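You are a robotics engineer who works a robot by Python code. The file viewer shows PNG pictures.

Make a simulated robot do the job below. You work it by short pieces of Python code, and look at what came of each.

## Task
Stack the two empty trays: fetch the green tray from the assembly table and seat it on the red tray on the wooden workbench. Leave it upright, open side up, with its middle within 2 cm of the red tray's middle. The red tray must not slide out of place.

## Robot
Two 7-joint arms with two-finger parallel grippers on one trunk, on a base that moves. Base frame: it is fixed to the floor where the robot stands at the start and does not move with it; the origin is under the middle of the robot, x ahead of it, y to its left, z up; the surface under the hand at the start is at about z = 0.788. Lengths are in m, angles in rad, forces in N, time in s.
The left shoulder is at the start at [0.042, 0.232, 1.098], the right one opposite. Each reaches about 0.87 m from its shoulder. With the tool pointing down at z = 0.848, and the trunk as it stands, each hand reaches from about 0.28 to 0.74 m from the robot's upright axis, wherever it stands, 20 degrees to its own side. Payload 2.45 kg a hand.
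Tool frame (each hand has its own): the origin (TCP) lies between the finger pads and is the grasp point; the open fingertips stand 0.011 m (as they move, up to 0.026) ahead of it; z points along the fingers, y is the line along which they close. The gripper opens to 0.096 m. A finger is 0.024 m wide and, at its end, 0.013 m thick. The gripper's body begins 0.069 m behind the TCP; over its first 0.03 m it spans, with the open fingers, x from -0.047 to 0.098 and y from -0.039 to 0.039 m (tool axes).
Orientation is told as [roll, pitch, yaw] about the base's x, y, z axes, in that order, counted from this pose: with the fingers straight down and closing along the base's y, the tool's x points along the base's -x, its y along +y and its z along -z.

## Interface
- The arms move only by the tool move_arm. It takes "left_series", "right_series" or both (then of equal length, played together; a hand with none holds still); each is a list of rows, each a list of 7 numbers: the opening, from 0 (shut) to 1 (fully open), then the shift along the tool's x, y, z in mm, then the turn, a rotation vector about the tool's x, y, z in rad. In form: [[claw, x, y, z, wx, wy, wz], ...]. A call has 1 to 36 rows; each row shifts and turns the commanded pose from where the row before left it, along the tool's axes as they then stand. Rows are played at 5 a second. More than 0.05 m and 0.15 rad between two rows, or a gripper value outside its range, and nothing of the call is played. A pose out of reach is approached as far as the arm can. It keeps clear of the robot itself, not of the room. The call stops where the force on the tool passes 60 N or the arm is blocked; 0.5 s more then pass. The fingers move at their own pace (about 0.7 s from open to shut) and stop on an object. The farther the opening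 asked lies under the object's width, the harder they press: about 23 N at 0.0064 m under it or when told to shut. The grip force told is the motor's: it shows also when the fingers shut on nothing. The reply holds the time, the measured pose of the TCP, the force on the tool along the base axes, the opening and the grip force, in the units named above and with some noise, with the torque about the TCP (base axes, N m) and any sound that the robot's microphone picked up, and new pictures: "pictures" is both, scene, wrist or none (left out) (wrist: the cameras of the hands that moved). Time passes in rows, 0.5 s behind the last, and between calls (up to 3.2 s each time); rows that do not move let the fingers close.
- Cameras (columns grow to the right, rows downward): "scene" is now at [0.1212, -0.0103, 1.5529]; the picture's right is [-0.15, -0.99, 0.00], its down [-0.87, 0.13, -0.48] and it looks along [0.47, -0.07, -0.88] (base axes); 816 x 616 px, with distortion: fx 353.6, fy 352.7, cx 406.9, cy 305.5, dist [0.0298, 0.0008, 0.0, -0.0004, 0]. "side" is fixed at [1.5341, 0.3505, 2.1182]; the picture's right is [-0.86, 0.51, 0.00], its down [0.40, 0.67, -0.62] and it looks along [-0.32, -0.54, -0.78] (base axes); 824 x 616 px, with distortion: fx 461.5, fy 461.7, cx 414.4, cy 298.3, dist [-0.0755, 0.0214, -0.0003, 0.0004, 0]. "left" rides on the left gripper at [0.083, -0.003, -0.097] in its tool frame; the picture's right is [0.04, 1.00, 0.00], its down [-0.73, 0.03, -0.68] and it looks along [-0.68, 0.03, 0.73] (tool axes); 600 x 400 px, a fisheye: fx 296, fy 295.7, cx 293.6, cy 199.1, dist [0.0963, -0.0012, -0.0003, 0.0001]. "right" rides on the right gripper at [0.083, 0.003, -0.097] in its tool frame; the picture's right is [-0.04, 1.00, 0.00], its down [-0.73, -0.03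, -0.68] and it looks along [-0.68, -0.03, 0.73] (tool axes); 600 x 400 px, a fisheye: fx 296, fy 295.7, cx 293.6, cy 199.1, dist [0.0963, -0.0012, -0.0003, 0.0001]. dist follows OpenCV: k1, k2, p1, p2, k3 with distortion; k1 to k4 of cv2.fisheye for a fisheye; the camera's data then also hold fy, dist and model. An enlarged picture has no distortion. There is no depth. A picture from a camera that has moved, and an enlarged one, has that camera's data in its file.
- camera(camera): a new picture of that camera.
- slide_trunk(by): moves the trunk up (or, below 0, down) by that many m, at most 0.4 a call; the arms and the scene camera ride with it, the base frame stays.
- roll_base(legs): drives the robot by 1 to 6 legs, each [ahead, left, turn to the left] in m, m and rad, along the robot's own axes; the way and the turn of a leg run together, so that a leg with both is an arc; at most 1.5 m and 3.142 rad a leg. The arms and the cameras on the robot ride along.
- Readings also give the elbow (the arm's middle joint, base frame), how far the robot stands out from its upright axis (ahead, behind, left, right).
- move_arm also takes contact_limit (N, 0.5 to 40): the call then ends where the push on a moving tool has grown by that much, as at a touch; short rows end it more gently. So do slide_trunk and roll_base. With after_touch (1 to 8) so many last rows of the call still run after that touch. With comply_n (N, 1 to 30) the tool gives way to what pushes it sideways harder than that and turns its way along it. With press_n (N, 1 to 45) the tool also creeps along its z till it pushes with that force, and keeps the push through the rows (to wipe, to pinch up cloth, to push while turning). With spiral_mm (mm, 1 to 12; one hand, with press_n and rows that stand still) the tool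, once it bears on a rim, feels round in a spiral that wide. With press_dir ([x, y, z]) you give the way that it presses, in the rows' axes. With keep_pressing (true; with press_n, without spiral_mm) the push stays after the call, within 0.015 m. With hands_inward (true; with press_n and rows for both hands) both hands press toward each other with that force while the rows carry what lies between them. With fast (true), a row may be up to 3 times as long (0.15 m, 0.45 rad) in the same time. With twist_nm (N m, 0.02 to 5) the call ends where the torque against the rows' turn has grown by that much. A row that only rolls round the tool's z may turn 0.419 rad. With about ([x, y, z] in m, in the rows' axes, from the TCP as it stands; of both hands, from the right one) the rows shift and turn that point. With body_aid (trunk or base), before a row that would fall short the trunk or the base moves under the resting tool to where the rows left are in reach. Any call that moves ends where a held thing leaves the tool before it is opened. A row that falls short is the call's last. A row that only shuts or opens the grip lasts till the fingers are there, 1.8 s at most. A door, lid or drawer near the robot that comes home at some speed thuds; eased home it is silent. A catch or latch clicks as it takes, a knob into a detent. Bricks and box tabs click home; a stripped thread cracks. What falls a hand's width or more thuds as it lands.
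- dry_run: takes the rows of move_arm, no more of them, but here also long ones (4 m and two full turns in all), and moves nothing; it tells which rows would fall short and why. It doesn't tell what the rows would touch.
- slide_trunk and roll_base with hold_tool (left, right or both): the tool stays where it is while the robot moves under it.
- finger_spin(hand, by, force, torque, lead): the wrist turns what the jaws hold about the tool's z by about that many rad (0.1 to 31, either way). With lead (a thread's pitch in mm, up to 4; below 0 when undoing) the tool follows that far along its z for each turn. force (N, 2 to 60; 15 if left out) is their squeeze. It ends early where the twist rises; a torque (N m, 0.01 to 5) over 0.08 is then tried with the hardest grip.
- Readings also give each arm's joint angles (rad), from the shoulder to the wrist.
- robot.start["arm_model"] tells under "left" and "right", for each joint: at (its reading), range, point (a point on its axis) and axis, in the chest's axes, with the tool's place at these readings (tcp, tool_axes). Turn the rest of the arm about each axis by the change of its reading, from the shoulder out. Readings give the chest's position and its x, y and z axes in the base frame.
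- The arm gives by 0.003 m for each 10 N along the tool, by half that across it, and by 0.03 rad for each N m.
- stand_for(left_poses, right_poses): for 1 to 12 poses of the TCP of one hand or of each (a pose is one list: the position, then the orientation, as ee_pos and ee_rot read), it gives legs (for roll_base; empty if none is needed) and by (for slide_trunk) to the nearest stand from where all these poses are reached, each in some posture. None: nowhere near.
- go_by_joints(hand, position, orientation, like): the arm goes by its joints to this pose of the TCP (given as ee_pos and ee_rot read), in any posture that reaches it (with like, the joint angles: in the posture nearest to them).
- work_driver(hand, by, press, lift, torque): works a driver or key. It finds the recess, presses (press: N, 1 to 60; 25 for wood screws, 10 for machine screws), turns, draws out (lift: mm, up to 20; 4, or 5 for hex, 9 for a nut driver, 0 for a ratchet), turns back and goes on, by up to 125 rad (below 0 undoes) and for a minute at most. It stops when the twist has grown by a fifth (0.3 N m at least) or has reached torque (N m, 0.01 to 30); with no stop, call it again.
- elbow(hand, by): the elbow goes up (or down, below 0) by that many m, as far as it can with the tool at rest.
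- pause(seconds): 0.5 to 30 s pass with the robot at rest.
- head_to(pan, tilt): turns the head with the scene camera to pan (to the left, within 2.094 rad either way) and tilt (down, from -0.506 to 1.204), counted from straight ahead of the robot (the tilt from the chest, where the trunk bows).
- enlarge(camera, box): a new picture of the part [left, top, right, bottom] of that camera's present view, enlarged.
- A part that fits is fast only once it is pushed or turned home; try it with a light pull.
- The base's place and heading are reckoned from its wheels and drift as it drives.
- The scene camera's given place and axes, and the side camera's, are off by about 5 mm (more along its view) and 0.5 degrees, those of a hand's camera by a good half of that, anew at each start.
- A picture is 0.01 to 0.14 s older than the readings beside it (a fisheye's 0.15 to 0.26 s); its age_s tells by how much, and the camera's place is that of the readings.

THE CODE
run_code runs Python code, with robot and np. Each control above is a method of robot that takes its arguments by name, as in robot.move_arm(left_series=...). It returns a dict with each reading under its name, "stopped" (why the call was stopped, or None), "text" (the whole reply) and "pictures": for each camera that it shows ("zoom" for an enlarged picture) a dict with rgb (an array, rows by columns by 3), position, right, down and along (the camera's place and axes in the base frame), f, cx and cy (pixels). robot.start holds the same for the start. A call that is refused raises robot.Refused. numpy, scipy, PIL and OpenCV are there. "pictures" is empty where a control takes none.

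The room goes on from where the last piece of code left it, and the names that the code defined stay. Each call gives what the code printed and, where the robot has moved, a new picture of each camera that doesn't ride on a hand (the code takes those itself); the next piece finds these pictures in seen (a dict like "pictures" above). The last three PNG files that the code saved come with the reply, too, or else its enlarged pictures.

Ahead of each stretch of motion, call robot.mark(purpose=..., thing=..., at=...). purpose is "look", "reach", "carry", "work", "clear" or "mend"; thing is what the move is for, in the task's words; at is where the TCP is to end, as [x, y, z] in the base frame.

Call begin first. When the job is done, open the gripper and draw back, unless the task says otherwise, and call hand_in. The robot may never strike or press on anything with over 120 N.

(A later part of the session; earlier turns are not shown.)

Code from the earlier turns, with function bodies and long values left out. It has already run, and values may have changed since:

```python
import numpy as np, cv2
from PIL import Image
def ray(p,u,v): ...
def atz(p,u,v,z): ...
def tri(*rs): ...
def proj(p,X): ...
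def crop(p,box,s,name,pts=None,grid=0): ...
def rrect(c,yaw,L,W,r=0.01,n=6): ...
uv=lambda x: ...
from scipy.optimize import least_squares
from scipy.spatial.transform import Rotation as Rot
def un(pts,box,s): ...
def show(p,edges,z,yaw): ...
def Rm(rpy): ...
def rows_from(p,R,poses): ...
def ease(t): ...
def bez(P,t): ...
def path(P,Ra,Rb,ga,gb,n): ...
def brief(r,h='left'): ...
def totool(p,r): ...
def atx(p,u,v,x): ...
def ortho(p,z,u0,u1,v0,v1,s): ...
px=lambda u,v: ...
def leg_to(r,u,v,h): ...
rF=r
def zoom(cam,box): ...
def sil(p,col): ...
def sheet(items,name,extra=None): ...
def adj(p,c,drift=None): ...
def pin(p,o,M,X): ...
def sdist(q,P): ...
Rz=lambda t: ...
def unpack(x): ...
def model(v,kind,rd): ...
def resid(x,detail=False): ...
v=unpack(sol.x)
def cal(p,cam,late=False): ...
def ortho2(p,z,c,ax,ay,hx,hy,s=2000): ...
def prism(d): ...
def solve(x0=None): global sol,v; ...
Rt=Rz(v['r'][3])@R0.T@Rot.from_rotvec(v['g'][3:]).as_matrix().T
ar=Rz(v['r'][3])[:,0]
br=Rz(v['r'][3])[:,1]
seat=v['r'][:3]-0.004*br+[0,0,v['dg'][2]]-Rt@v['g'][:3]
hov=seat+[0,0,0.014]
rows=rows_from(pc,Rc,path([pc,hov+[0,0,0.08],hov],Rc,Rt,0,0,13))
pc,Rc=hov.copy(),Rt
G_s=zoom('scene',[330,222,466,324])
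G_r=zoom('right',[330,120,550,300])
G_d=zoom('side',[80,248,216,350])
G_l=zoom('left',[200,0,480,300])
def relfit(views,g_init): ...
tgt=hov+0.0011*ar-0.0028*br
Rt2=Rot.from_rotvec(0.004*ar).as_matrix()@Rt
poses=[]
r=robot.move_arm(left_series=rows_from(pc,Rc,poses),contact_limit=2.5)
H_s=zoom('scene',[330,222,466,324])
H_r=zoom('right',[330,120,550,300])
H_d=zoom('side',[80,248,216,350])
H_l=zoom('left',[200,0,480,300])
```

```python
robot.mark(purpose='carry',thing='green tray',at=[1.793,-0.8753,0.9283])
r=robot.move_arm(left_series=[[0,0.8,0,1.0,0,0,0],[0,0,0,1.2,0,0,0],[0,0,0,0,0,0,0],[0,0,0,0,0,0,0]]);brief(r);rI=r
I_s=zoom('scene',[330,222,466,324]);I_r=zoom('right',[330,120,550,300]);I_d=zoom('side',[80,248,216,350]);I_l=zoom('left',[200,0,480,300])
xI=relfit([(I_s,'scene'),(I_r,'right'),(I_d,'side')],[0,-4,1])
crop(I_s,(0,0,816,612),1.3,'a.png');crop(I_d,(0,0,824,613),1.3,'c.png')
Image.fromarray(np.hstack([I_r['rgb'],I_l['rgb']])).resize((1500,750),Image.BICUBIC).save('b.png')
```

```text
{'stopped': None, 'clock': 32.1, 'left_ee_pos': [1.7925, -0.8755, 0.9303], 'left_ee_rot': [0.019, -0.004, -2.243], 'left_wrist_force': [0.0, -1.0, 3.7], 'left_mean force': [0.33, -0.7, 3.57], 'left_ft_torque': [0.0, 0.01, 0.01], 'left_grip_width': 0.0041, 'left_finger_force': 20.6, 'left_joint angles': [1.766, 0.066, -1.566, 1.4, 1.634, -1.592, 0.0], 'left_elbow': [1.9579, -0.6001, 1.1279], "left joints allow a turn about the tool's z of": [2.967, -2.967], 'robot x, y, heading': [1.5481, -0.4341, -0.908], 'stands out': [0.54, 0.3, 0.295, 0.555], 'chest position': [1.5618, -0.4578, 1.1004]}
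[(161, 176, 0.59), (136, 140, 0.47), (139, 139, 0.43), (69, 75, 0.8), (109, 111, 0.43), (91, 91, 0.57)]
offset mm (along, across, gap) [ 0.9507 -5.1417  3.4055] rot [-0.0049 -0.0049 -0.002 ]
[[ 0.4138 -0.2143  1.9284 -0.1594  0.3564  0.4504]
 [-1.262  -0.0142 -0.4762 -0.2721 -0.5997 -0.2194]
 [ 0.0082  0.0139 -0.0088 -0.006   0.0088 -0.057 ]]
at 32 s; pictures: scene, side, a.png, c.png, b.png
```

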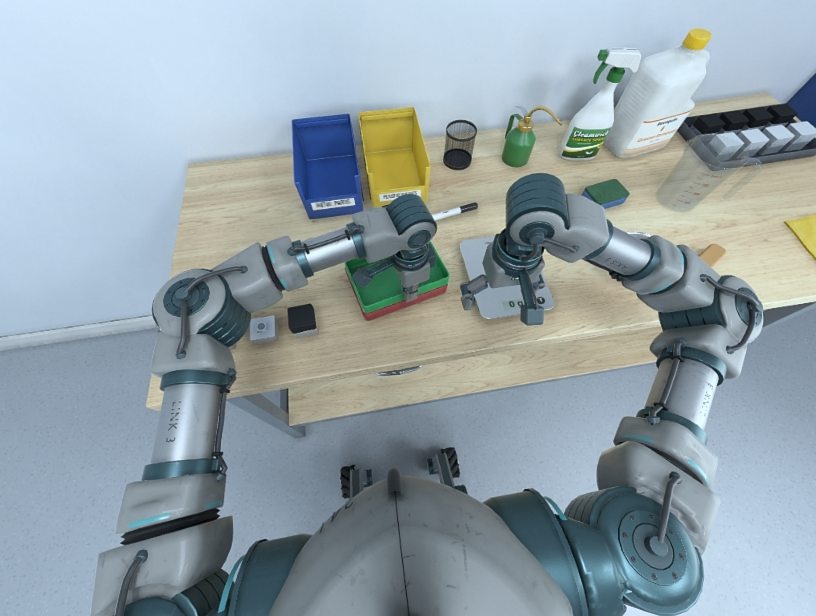

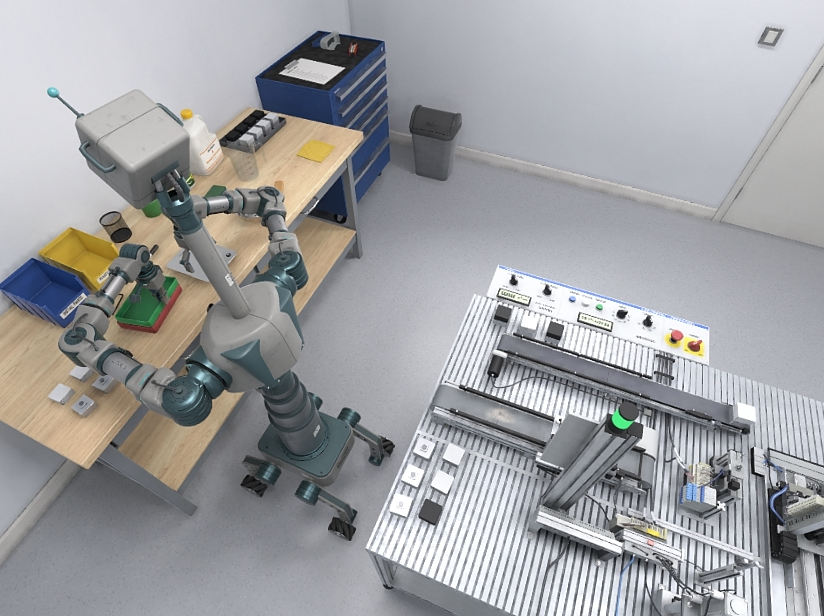

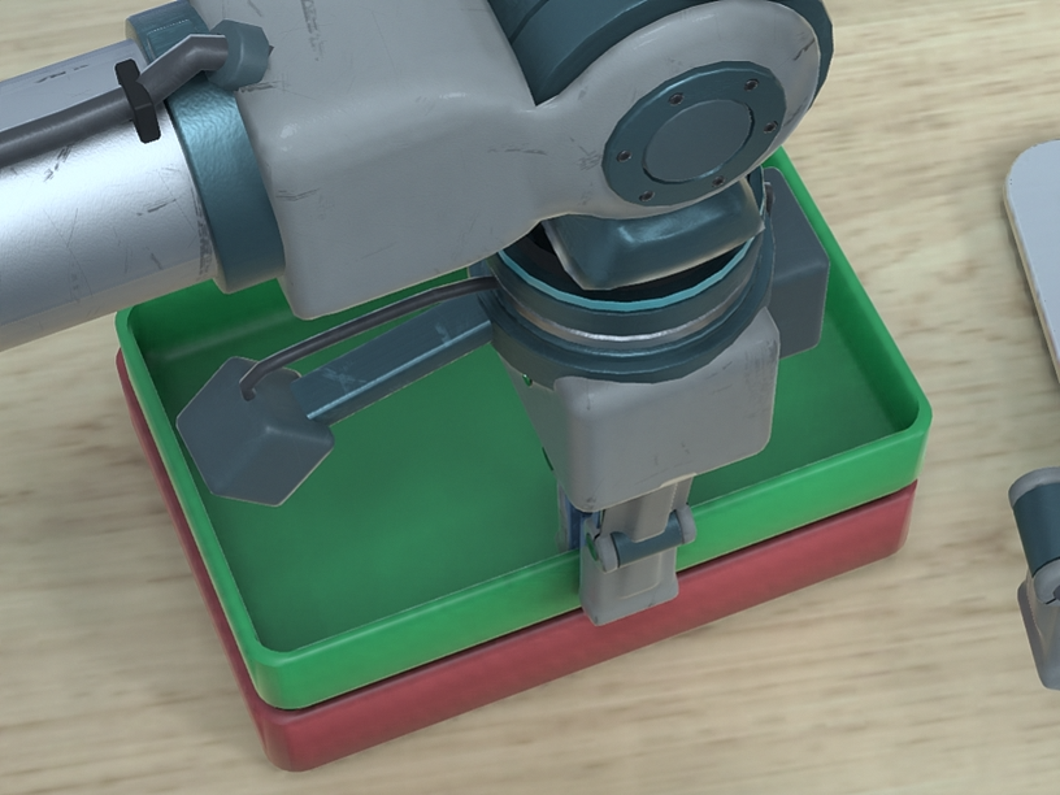

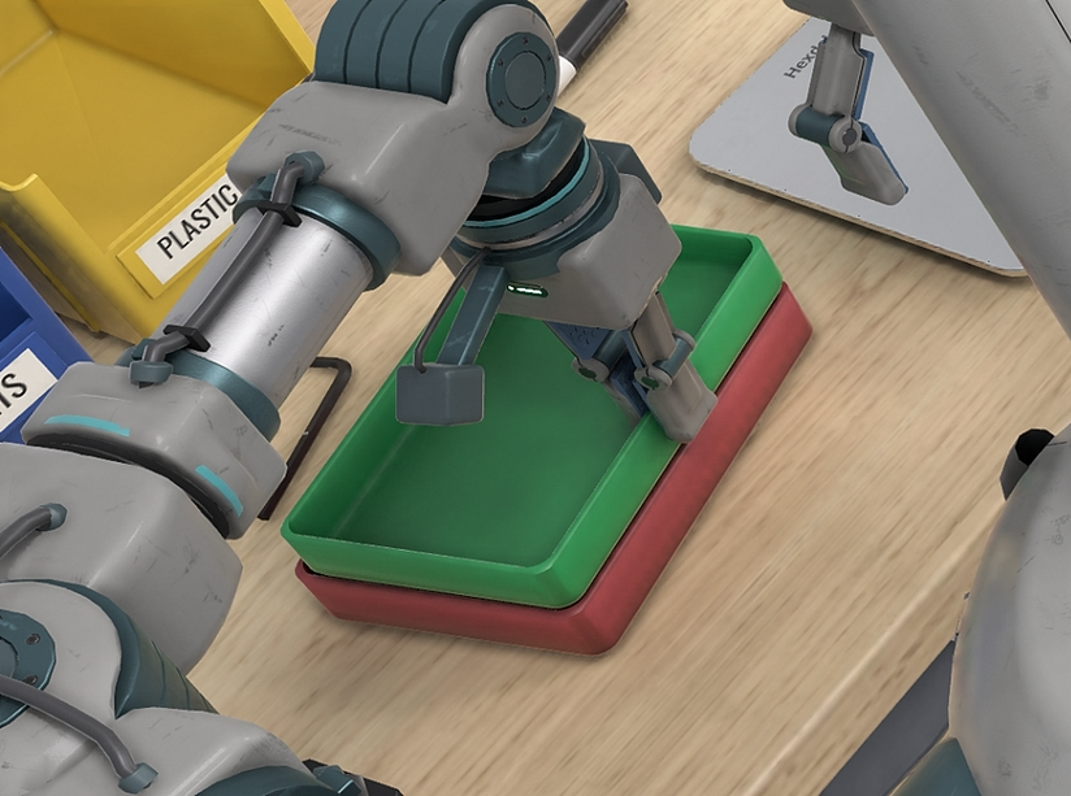

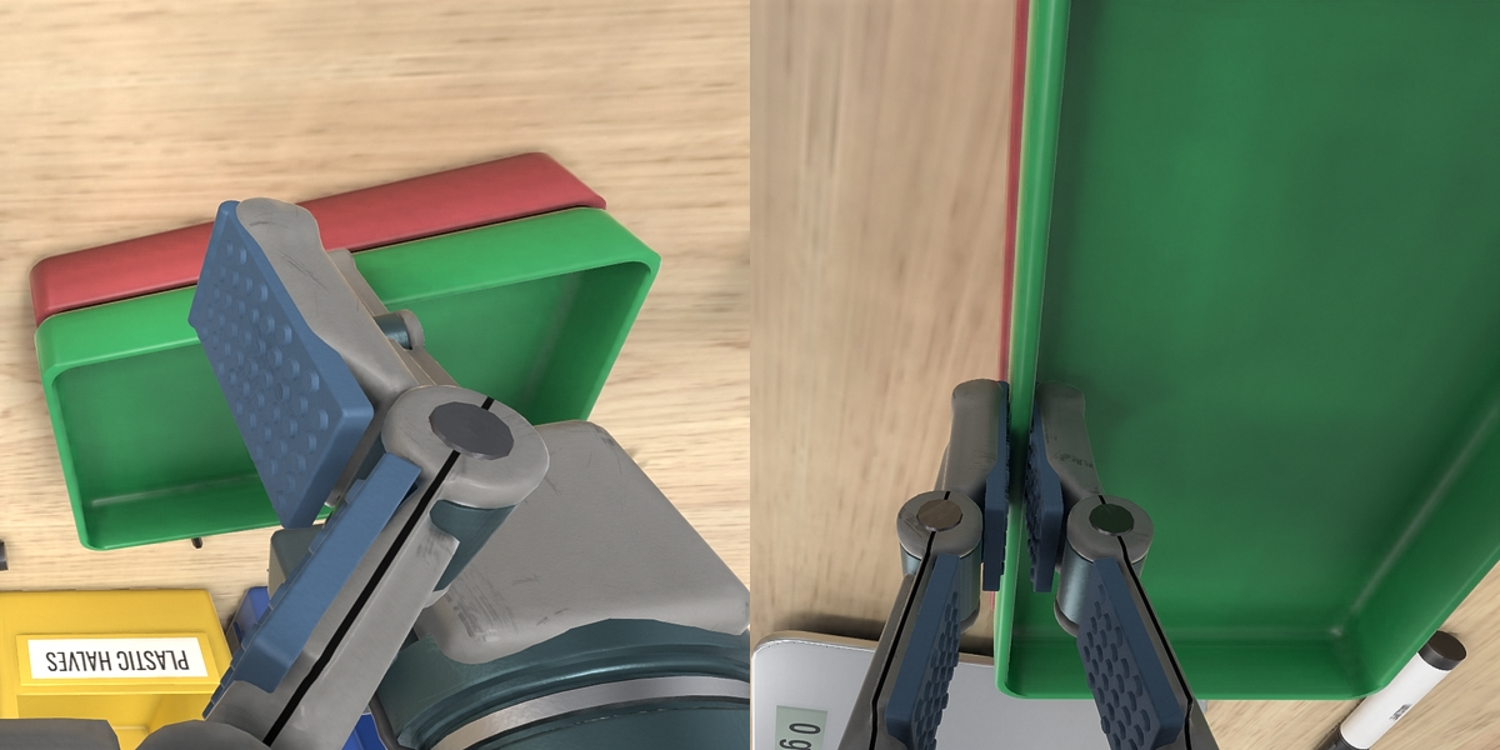

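```python
pc=np.array(rI['left_ee_pos'])-[0,0,0.002];Rc=Rm(rI['left_ee_rot'])
rest=np.array(rF['left_ee_pos'])+[0,0,0.03]
robot.mark(purpose='clear',thing='green tray',at=[float(x) for x in rest])
r=robot.move_arm(left_series=[[0.3,0,0,0,0,0,0]]);brief(r)
if r['left_grip_width']>0.018:
    rows=rows_from(pc,Rc,path([pc,pc+[0,0,0.09],pc+[0,0,0.13]+0.1*(rest-pc),rest],Rc,Rm([0,0,rI['left_ee_rot'][2]]),0.3,1.0,14))
    r=robot.move_arm(left_series=rows);brief(r)
J_s=zoom('scene',[330,222,466,324]);J_r=zoom('right',[330,120,550,300]);J_d=zoom('side',[80,248,216,350])
xJ=relfit([(J_s,'scene'),(J_r,'right'),(J_d,'side')],[1,-5,3])
crop(J_s,(0,0,816,612),1.3,'a.png');crop(J_d,(0,0,824,613),1.3,'c.png')
J_l=zoom('left',[230,190,450,330]);crop(J_l,(0,0,600,600),1.6,'b.png')
```

```text
{'stopped': None, 'clock': 33.2, 'left_ee_pos': [1.793, -0.8752, 0.9302], 'left_ee_rot': [0.019, -0.002, -2.242], 'left_wrist_force': [-0.1, -0.1, -0.4], 'left_mean force': [-0.1, -0.28, -0.33], 'left_ft_torque': [0.0, 0.01, 0.0], 'left_grip_width': 0.0289, 'left_finger_force': 0.1, 'left_joint angles': [1.765, 0.066, -1.564, 1.398, 1.635, -1.593, -0.002], 'left_elbow': [1.9579, -0.6001, 1.1279], "left joints allow a turn about the tool's z of": [2.967, -2.967], 'robot x, y, heading': [1.5481, -0.434, -0.908], 'stands out': [0.541, 0.3, 0.295, 0.555], 'chest position': [1.5619, -0.458, 1.1004]}
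{'stopped': None, 'clock': 36.5, 'left_ee_pos': [1.9263, -0.7063, 1.0602], 'left_ee_rot': [0.0, -0.001, -2.245], 'left_wrist_force': [0.3, 0.7, -0.1], 'left_ft_torque': [0.0, 0.02, 0.0], 'left_grip_width': 0.0964, 'left_finger_force': 0.1, 'left_joint angles': [1.977, 0.646, -1.442, 1.848, 1.89, -1.792, -0.082], 'left_elbow': [2.073, -0.433, 1.1921], "left joints allow a turn about the tool's z of": [2.967, -3.491], 'robot x, y, heading': [1.5481, -0.434, -0.908], 'stands out': [0.517, 0.3, 0.482, 0.554], 'chest position': [1.5635, -0.457, 1.1004]}
[(260, 262, 0.53), (136, 140, 0.52), (151, 152, 0.38), (74, 75, 0.77), (146, 148, 0.39), (77, 80, 0.45)]
offset mm (along, across, gap) [ 1.071  -4.5488  2.9884] rot [-0.0032 -0.0046 -0.0015]
[[ 0.3801 -0.377   2.1331 -0.2677  0.2322  0.4068]
 [-1.7805 -0.3032 -0.7476 -0.1893 -0.7381  0.1849]
 [-0.0083  0.0882 -0.0557 -0.1084 -0.1184 -0.1869]]
at 36 s; pictures: scene, side, a.png, c.png, b.png
```

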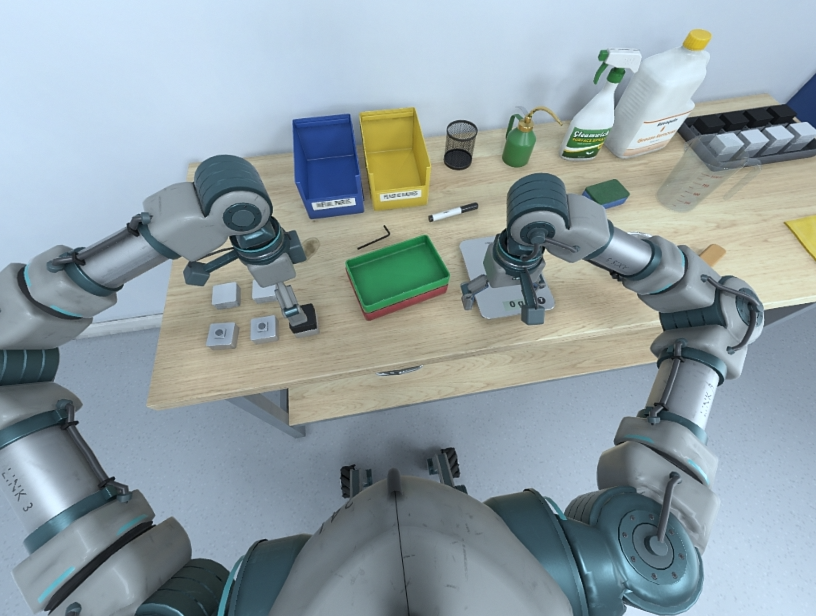

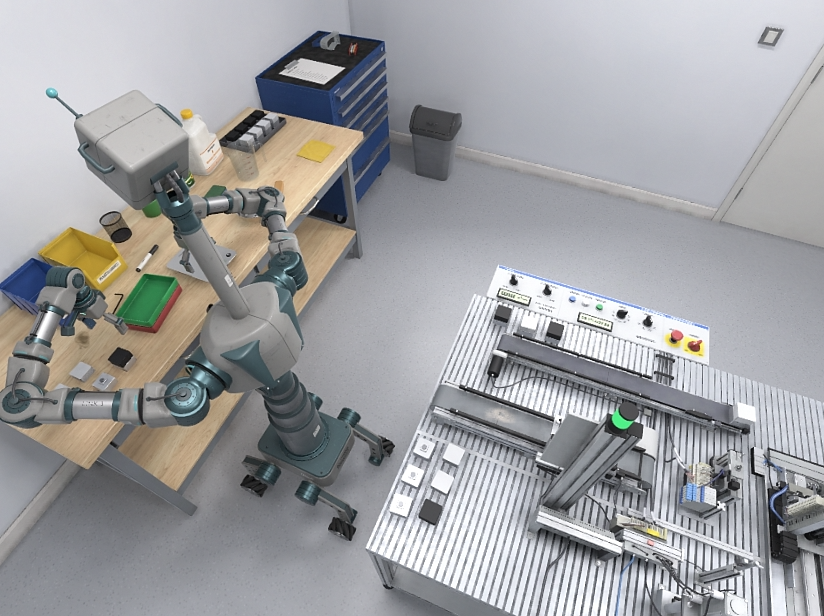

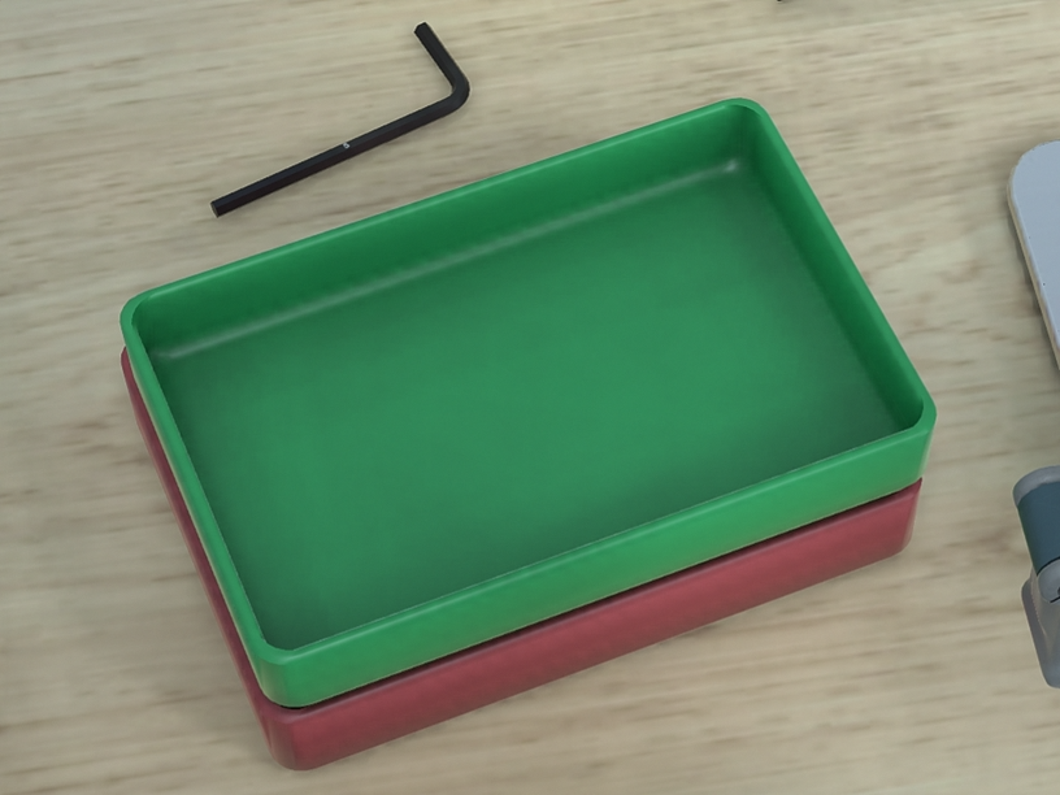

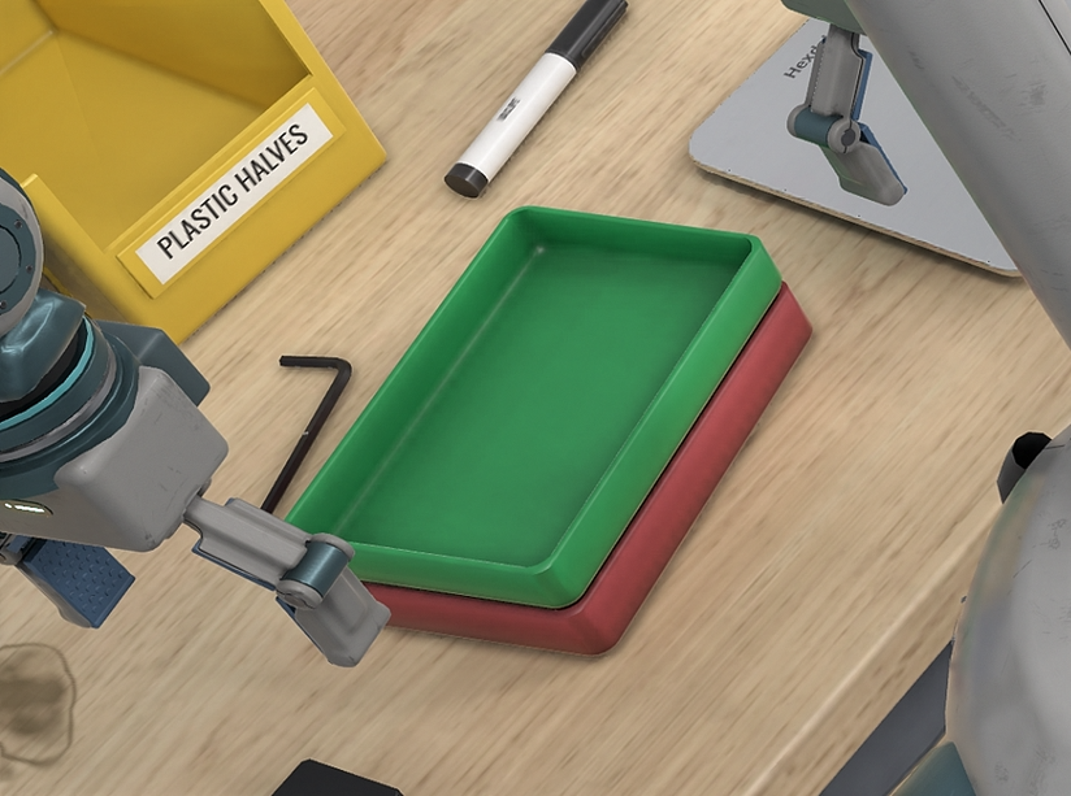

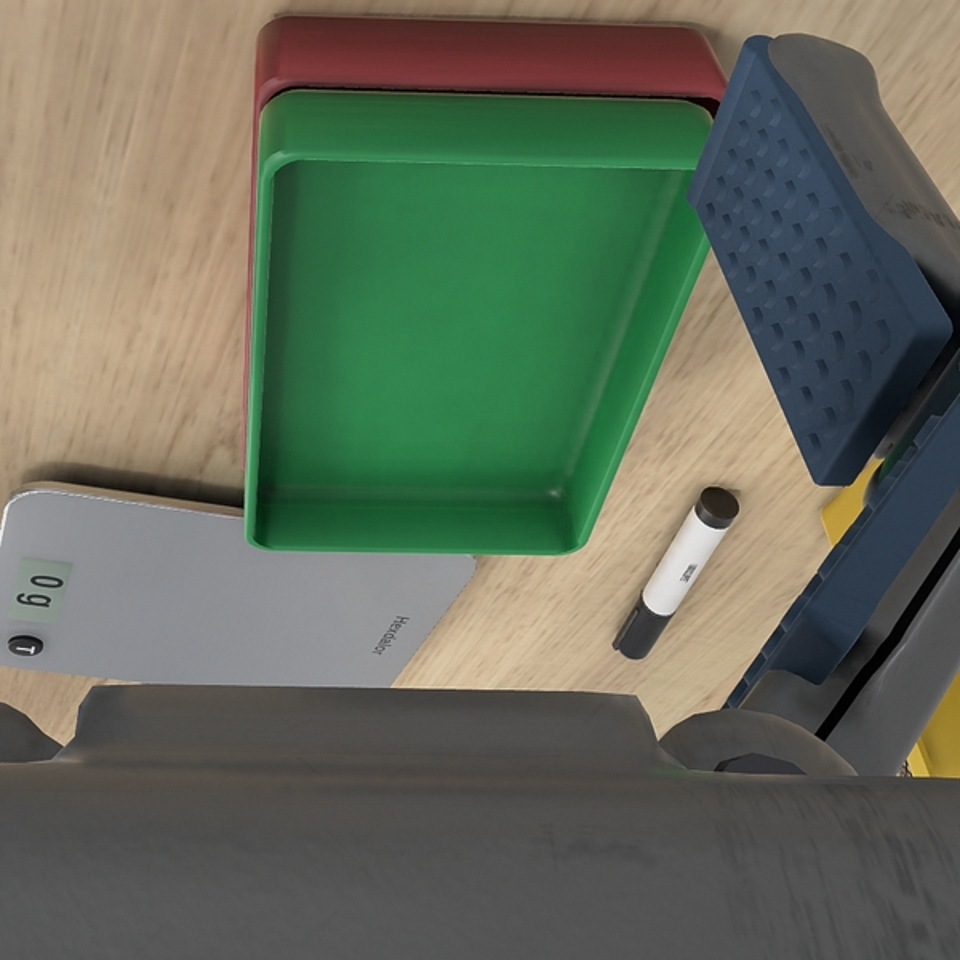

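Request:
hand_in()

```text
Handed in.
```

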